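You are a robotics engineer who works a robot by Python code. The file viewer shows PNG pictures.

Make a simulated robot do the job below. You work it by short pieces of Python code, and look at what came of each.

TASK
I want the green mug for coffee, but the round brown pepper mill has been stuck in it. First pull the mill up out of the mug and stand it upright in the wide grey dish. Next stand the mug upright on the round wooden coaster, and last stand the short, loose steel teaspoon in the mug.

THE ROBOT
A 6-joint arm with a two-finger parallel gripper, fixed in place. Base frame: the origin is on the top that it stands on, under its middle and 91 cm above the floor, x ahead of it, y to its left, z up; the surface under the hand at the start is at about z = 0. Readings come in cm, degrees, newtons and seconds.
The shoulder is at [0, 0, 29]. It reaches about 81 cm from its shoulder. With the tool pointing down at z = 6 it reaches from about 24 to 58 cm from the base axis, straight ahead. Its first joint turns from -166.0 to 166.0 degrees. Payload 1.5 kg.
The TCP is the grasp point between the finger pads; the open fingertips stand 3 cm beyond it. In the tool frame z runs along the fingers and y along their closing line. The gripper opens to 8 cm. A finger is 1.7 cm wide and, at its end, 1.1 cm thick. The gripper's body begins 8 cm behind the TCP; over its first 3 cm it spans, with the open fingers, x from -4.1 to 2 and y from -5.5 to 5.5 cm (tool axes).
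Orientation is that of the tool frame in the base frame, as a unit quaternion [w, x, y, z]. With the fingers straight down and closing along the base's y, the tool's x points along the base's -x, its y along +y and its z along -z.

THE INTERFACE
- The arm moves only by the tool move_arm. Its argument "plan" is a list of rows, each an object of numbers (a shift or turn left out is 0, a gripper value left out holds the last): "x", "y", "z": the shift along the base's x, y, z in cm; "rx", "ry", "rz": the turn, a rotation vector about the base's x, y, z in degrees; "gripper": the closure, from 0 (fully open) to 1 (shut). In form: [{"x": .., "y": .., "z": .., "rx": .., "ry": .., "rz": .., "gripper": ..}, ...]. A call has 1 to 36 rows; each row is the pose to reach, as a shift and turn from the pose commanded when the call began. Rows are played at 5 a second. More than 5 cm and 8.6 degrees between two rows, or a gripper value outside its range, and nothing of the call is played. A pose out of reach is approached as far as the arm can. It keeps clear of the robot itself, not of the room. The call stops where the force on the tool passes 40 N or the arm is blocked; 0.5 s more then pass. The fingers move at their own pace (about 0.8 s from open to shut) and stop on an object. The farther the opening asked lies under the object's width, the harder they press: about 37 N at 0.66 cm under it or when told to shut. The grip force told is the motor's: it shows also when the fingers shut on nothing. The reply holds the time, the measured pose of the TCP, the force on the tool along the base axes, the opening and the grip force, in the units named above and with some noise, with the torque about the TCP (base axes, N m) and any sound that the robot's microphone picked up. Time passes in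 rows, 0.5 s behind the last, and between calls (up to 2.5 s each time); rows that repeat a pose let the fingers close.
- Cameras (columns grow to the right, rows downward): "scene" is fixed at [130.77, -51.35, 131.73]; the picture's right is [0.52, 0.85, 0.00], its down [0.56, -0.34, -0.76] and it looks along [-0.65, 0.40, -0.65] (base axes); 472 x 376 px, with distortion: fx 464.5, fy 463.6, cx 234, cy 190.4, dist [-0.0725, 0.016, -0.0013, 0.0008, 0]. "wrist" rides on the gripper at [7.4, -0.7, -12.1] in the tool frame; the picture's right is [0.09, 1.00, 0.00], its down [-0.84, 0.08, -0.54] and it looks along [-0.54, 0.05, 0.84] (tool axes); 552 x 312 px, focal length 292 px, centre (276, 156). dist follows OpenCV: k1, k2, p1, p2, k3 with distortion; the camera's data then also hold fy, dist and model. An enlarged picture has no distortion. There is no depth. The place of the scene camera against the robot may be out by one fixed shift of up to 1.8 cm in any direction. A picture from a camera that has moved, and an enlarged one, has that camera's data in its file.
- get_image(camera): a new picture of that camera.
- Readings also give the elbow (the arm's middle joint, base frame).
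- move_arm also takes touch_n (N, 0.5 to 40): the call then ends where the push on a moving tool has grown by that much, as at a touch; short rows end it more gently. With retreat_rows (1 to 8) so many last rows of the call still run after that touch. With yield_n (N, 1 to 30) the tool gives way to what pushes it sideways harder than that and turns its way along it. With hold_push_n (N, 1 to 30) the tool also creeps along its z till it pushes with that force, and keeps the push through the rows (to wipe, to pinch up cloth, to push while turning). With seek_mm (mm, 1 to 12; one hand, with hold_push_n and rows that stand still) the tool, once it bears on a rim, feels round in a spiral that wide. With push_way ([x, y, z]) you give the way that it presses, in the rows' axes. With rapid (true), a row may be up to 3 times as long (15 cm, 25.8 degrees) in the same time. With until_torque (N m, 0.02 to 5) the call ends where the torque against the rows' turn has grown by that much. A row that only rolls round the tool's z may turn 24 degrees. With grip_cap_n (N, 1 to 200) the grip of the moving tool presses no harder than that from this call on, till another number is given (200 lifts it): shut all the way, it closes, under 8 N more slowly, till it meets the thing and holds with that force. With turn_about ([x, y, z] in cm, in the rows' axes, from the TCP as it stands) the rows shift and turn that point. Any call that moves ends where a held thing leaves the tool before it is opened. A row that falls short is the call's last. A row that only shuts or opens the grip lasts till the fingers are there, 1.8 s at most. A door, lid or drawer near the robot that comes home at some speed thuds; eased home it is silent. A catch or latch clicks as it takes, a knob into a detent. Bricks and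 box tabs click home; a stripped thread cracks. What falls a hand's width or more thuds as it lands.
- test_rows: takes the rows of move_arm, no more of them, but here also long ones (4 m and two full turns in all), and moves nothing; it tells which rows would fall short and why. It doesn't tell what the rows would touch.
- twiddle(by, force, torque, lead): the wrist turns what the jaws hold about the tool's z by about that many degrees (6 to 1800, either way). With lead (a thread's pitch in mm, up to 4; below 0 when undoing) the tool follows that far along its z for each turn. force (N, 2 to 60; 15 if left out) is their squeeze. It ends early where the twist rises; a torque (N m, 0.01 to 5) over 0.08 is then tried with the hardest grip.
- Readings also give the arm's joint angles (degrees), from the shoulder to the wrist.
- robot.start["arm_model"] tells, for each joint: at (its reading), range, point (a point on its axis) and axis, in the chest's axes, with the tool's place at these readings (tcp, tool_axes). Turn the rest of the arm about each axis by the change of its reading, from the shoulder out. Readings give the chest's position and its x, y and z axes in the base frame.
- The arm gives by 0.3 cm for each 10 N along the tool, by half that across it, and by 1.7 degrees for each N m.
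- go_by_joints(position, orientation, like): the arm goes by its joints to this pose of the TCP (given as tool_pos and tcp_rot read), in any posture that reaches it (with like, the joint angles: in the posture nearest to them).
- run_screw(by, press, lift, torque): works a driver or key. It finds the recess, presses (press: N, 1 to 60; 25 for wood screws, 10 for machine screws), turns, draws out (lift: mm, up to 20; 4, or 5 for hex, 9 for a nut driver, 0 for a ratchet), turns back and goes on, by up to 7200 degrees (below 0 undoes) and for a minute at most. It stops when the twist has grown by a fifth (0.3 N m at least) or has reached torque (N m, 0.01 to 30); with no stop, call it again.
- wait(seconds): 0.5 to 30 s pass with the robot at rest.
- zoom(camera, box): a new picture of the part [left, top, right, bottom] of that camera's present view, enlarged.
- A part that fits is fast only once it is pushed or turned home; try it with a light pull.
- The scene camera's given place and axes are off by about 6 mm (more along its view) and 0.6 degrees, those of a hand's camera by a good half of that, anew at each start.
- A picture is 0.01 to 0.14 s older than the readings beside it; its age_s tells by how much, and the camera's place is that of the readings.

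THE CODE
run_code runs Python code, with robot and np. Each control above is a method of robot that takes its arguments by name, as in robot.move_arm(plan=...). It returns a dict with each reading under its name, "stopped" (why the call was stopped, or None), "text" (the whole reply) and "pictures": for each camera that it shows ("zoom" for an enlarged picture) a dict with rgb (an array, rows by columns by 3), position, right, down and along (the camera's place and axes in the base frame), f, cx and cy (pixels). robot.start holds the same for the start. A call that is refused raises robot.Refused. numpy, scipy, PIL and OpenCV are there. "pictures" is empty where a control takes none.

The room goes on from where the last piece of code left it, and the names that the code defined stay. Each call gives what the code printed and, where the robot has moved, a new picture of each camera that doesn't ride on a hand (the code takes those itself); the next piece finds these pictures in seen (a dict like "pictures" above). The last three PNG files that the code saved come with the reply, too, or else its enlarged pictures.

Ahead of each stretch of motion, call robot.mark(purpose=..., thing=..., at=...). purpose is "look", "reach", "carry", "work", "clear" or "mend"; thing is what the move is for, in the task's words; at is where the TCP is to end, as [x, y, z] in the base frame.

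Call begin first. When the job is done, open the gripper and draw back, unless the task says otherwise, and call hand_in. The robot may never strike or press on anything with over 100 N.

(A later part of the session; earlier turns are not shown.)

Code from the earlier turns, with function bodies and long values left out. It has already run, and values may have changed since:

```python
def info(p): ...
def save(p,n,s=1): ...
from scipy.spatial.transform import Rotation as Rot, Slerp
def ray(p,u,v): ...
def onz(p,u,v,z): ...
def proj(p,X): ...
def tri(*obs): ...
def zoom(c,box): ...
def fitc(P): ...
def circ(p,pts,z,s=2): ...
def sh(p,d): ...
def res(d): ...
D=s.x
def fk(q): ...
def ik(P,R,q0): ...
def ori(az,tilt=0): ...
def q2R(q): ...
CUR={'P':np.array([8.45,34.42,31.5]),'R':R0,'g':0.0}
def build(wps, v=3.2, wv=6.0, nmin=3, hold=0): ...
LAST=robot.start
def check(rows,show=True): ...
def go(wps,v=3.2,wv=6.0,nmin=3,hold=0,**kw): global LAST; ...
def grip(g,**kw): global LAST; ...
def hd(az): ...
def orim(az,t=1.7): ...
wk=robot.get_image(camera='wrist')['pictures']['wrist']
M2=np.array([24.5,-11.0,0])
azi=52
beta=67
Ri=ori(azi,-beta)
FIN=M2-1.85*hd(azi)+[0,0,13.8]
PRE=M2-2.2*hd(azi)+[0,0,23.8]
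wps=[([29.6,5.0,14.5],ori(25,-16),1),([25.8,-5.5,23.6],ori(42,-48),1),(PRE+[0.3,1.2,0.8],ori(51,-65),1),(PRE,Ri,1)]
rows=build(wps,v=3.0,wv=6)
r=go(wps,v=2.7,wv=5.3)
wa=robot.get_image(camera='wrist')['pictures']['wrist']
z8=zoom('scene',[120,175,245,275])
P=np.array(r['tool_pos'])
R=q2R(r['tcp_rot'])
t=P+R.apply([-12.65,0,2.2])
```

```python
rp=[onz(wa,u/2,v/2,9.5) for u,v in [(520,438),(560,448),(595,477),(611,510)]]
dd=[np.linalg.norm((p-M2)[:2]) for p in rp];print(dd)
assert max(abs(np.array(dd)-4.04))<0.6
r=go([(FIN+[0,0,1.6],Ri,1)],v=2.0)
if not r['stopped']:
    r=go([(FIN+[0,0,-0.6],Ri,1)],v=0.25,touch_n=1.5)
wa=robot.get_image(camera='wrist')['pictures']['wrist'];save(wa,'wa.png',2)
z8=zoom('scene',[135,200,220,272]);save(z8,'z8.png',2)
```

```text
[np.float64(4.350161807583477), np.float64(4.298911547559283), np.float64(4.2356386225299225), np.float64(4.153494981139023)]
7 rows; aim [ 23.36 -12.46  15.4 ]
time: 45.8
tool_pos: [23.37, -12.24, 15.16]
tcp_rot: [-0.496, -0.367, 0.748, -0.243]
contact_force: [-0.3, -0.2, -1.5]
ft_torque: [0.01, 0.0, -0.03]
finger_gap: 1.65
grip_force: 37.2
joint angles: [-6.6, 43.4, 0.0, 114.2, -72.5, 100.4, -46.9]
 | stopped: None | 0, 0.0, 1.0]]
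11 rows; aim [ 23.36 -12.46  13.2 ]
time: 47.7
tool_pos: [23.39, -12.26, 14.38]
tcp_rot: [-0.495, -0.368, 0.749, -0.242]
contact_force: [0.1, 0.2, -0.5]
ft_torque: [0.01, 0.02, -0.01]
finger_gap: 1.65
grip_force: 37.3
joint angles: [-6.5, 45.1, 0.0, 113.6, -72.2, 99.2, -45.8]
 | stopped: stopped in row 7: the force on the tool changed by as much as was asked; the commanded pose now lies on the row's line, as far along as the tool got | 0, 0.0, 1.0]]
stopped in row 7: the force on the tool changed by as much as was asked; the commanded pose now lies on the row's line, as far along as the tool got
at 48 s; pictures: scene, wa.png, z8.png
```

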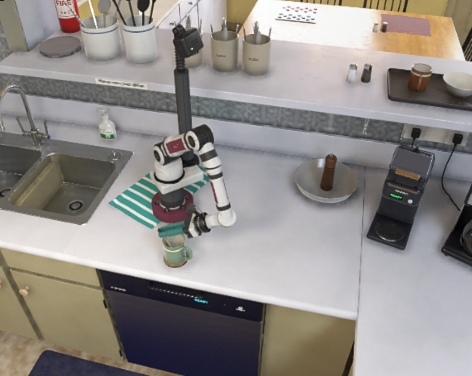

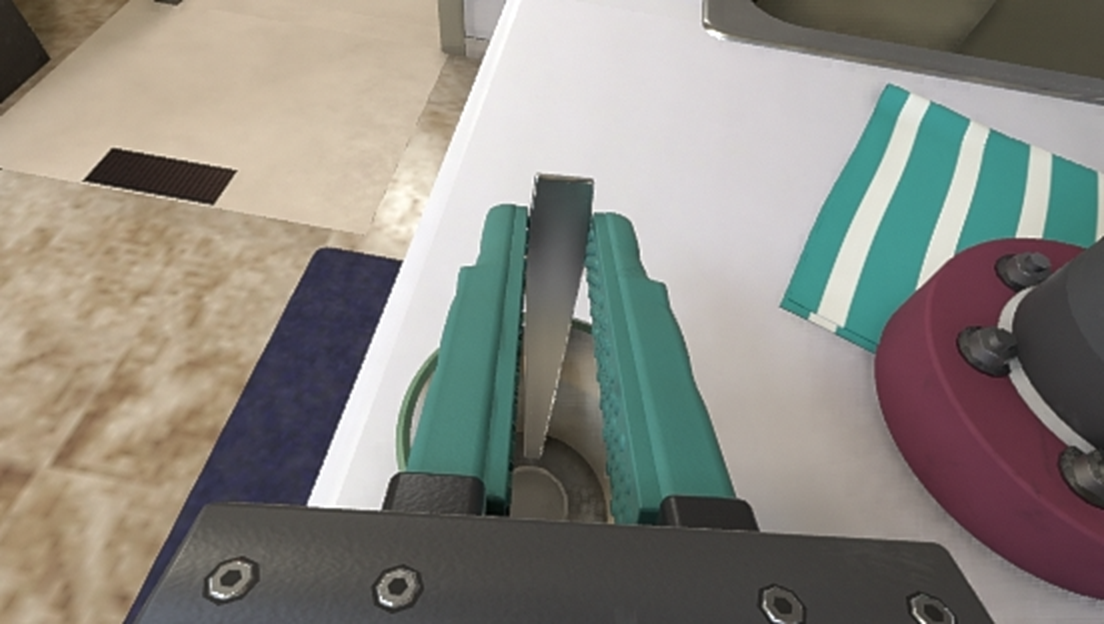

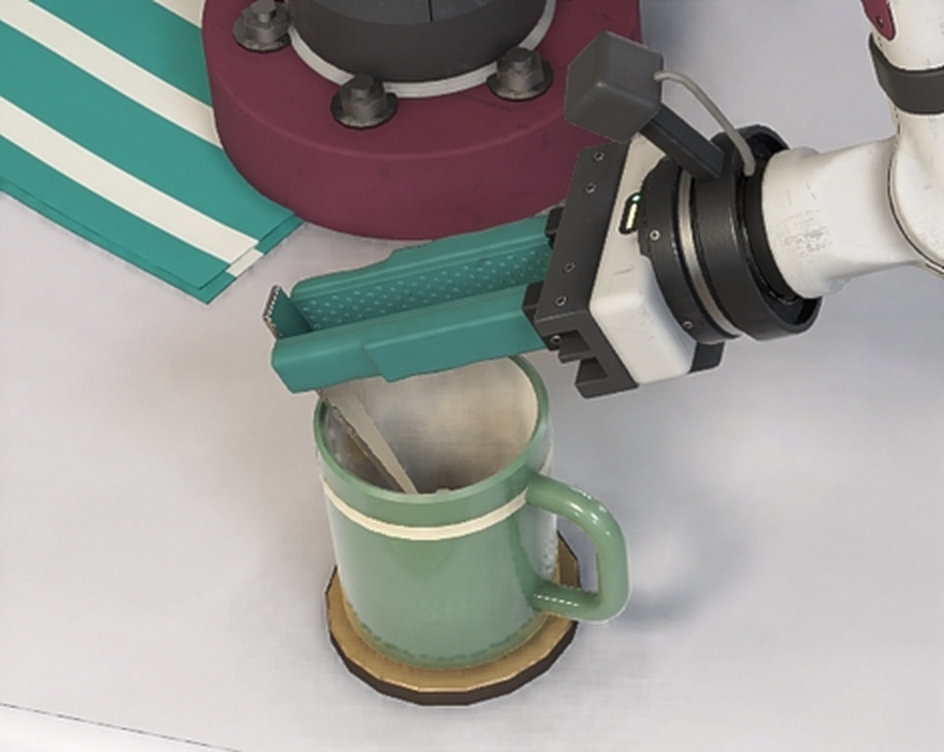

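```python
P0=CUR['P'].copy();zt=Ri.as_matrix()[:,2]
END=P0+13*hd(azi)+[0,0,10]
robot.mark(purpose='clear',thing='steel teaspoon',at=END.tolist())
r=grip(0.5)
r=go([(P0-4*zt+[0,0,0.5],Ri,0.42),(END,ori(azi-4,-50),0.0)],v=2.6)
wa=robot.get_image(camera='wrist')['pictures']['wrist'];save(wa,'wa.png',2)
z8=zoom('scene',[135,205,220,277]);save(z8,'z8.png',2)
z9=zoom('scene',[280,135,375,215]);save(z9,'z9.png',2)
```

```text
time: 48.2
tool_pos: [23.39, -12.26, 14.37]
tcp_rot: [-0.495, -0.368, 0.749, -0.242]
contact_force: [0.6, 0.6, 0.4]
mean force: [-0.15, -0.26, -0.56]
ft_torque: [0.02, 0.01, 0.0]
finger_gap: 4.05
grip_force: 0.0
 None | 0, 0.0, 1.0]]
9 rows; aim [31.39 -2.02 24.38]
time: 50.4
tool_pos: [31.33, -2.17, 24.38]
tcp_rot: [-0.388, -0.368, 0.827, -0.174]
contact_force: [0.0, 0.3, 0.3]
ft_torque: [0.01, 0.01, -0.01]
finger_gap: 7.77
grip_force: 0.0
joint angles: [-14.2, 34.3, 0.0, 90.1, -68.9, 123.6, -70.6]
 | stopped: None | 0, 0.0, 1.0]]
at 50 s; pictures: scene, wa.png, z8.png, z9.png
```

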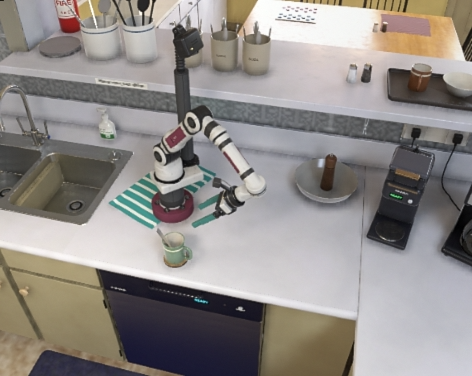

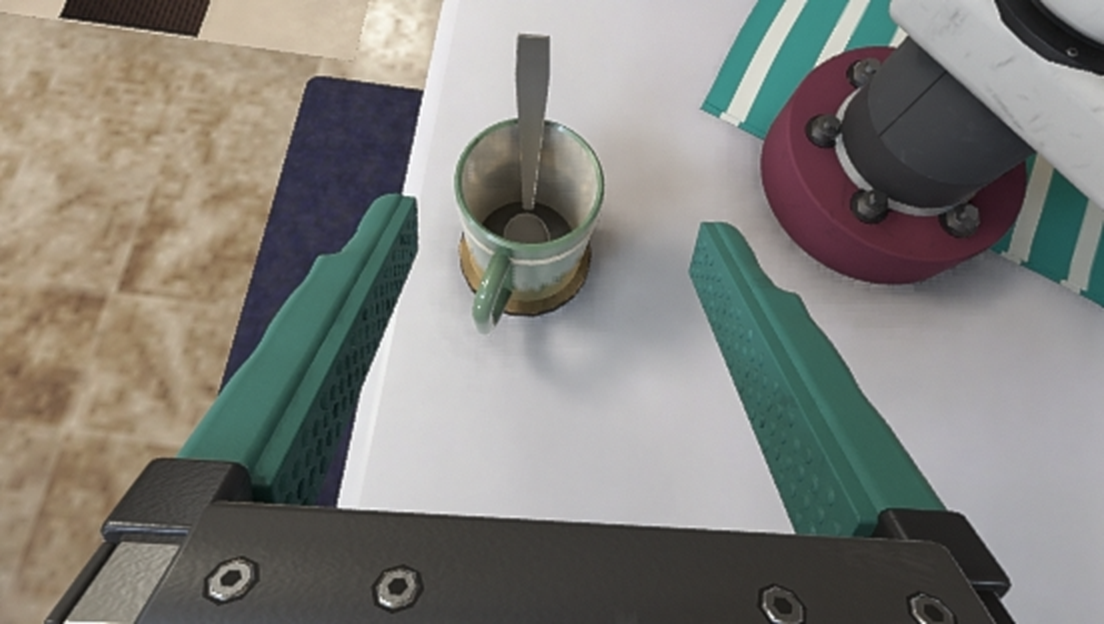

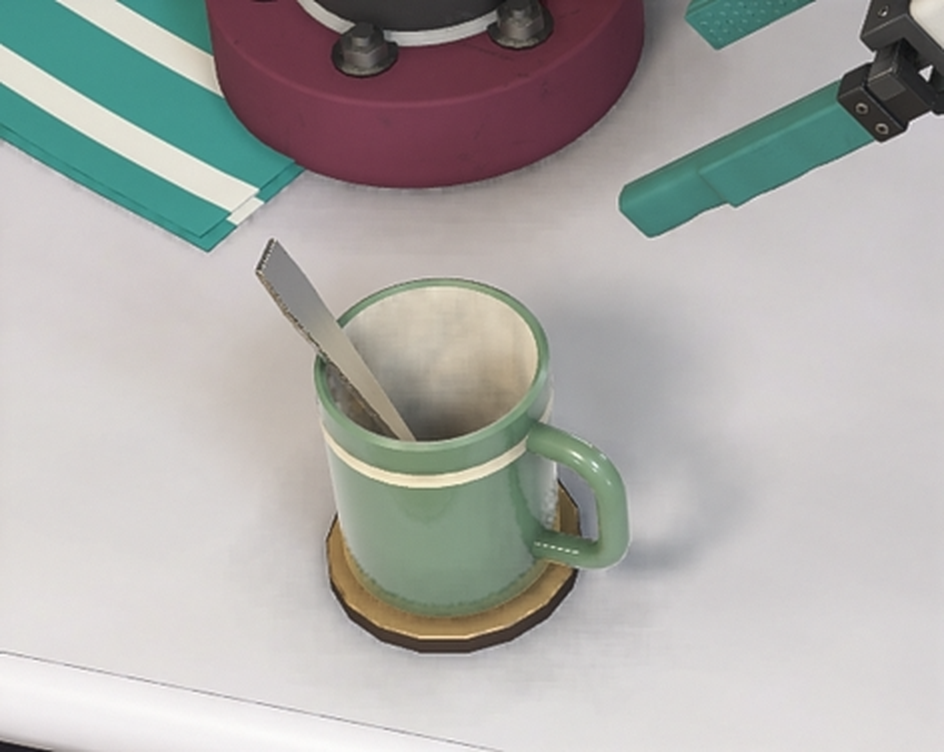

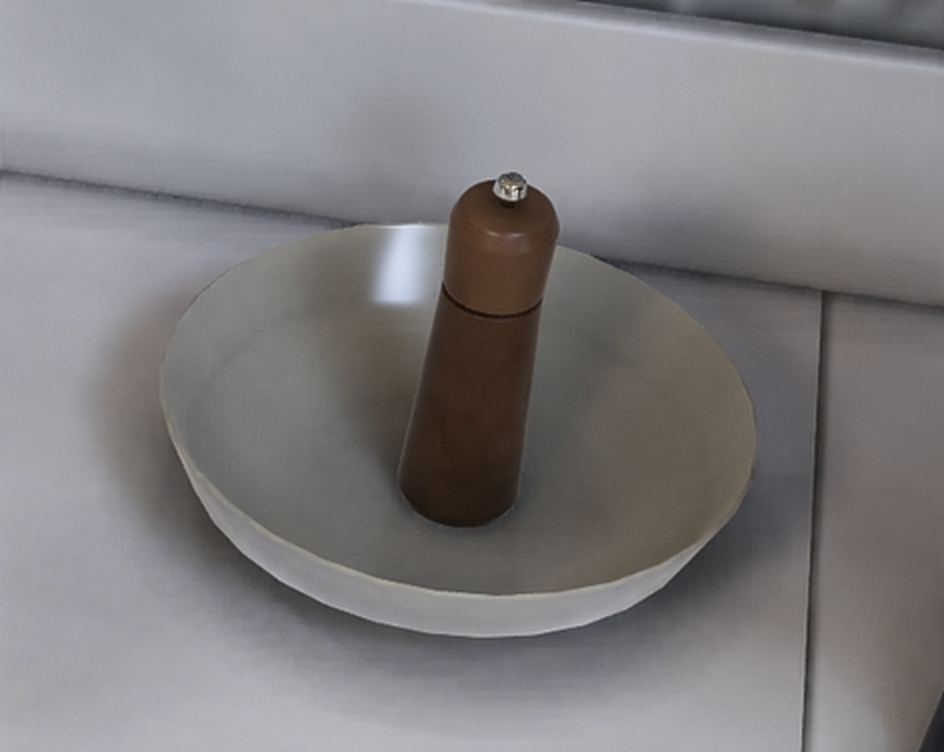

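```python
print(onz(sh(z9,D),511/2,180/2,18.1),circ(sh(z9,D),[(399,487),(412,510),(440,524),(470,527),(500,517),(517,498)],0.7))
```

```text
[22.49 62.24 18.1 ] (array([22.69, 61.93]), np.float64(2.69), np.float64(0.051))
at 50 s; pictures: none, as the robot has not moved
```

Request:
hand_in()

```text
Handed in.
```

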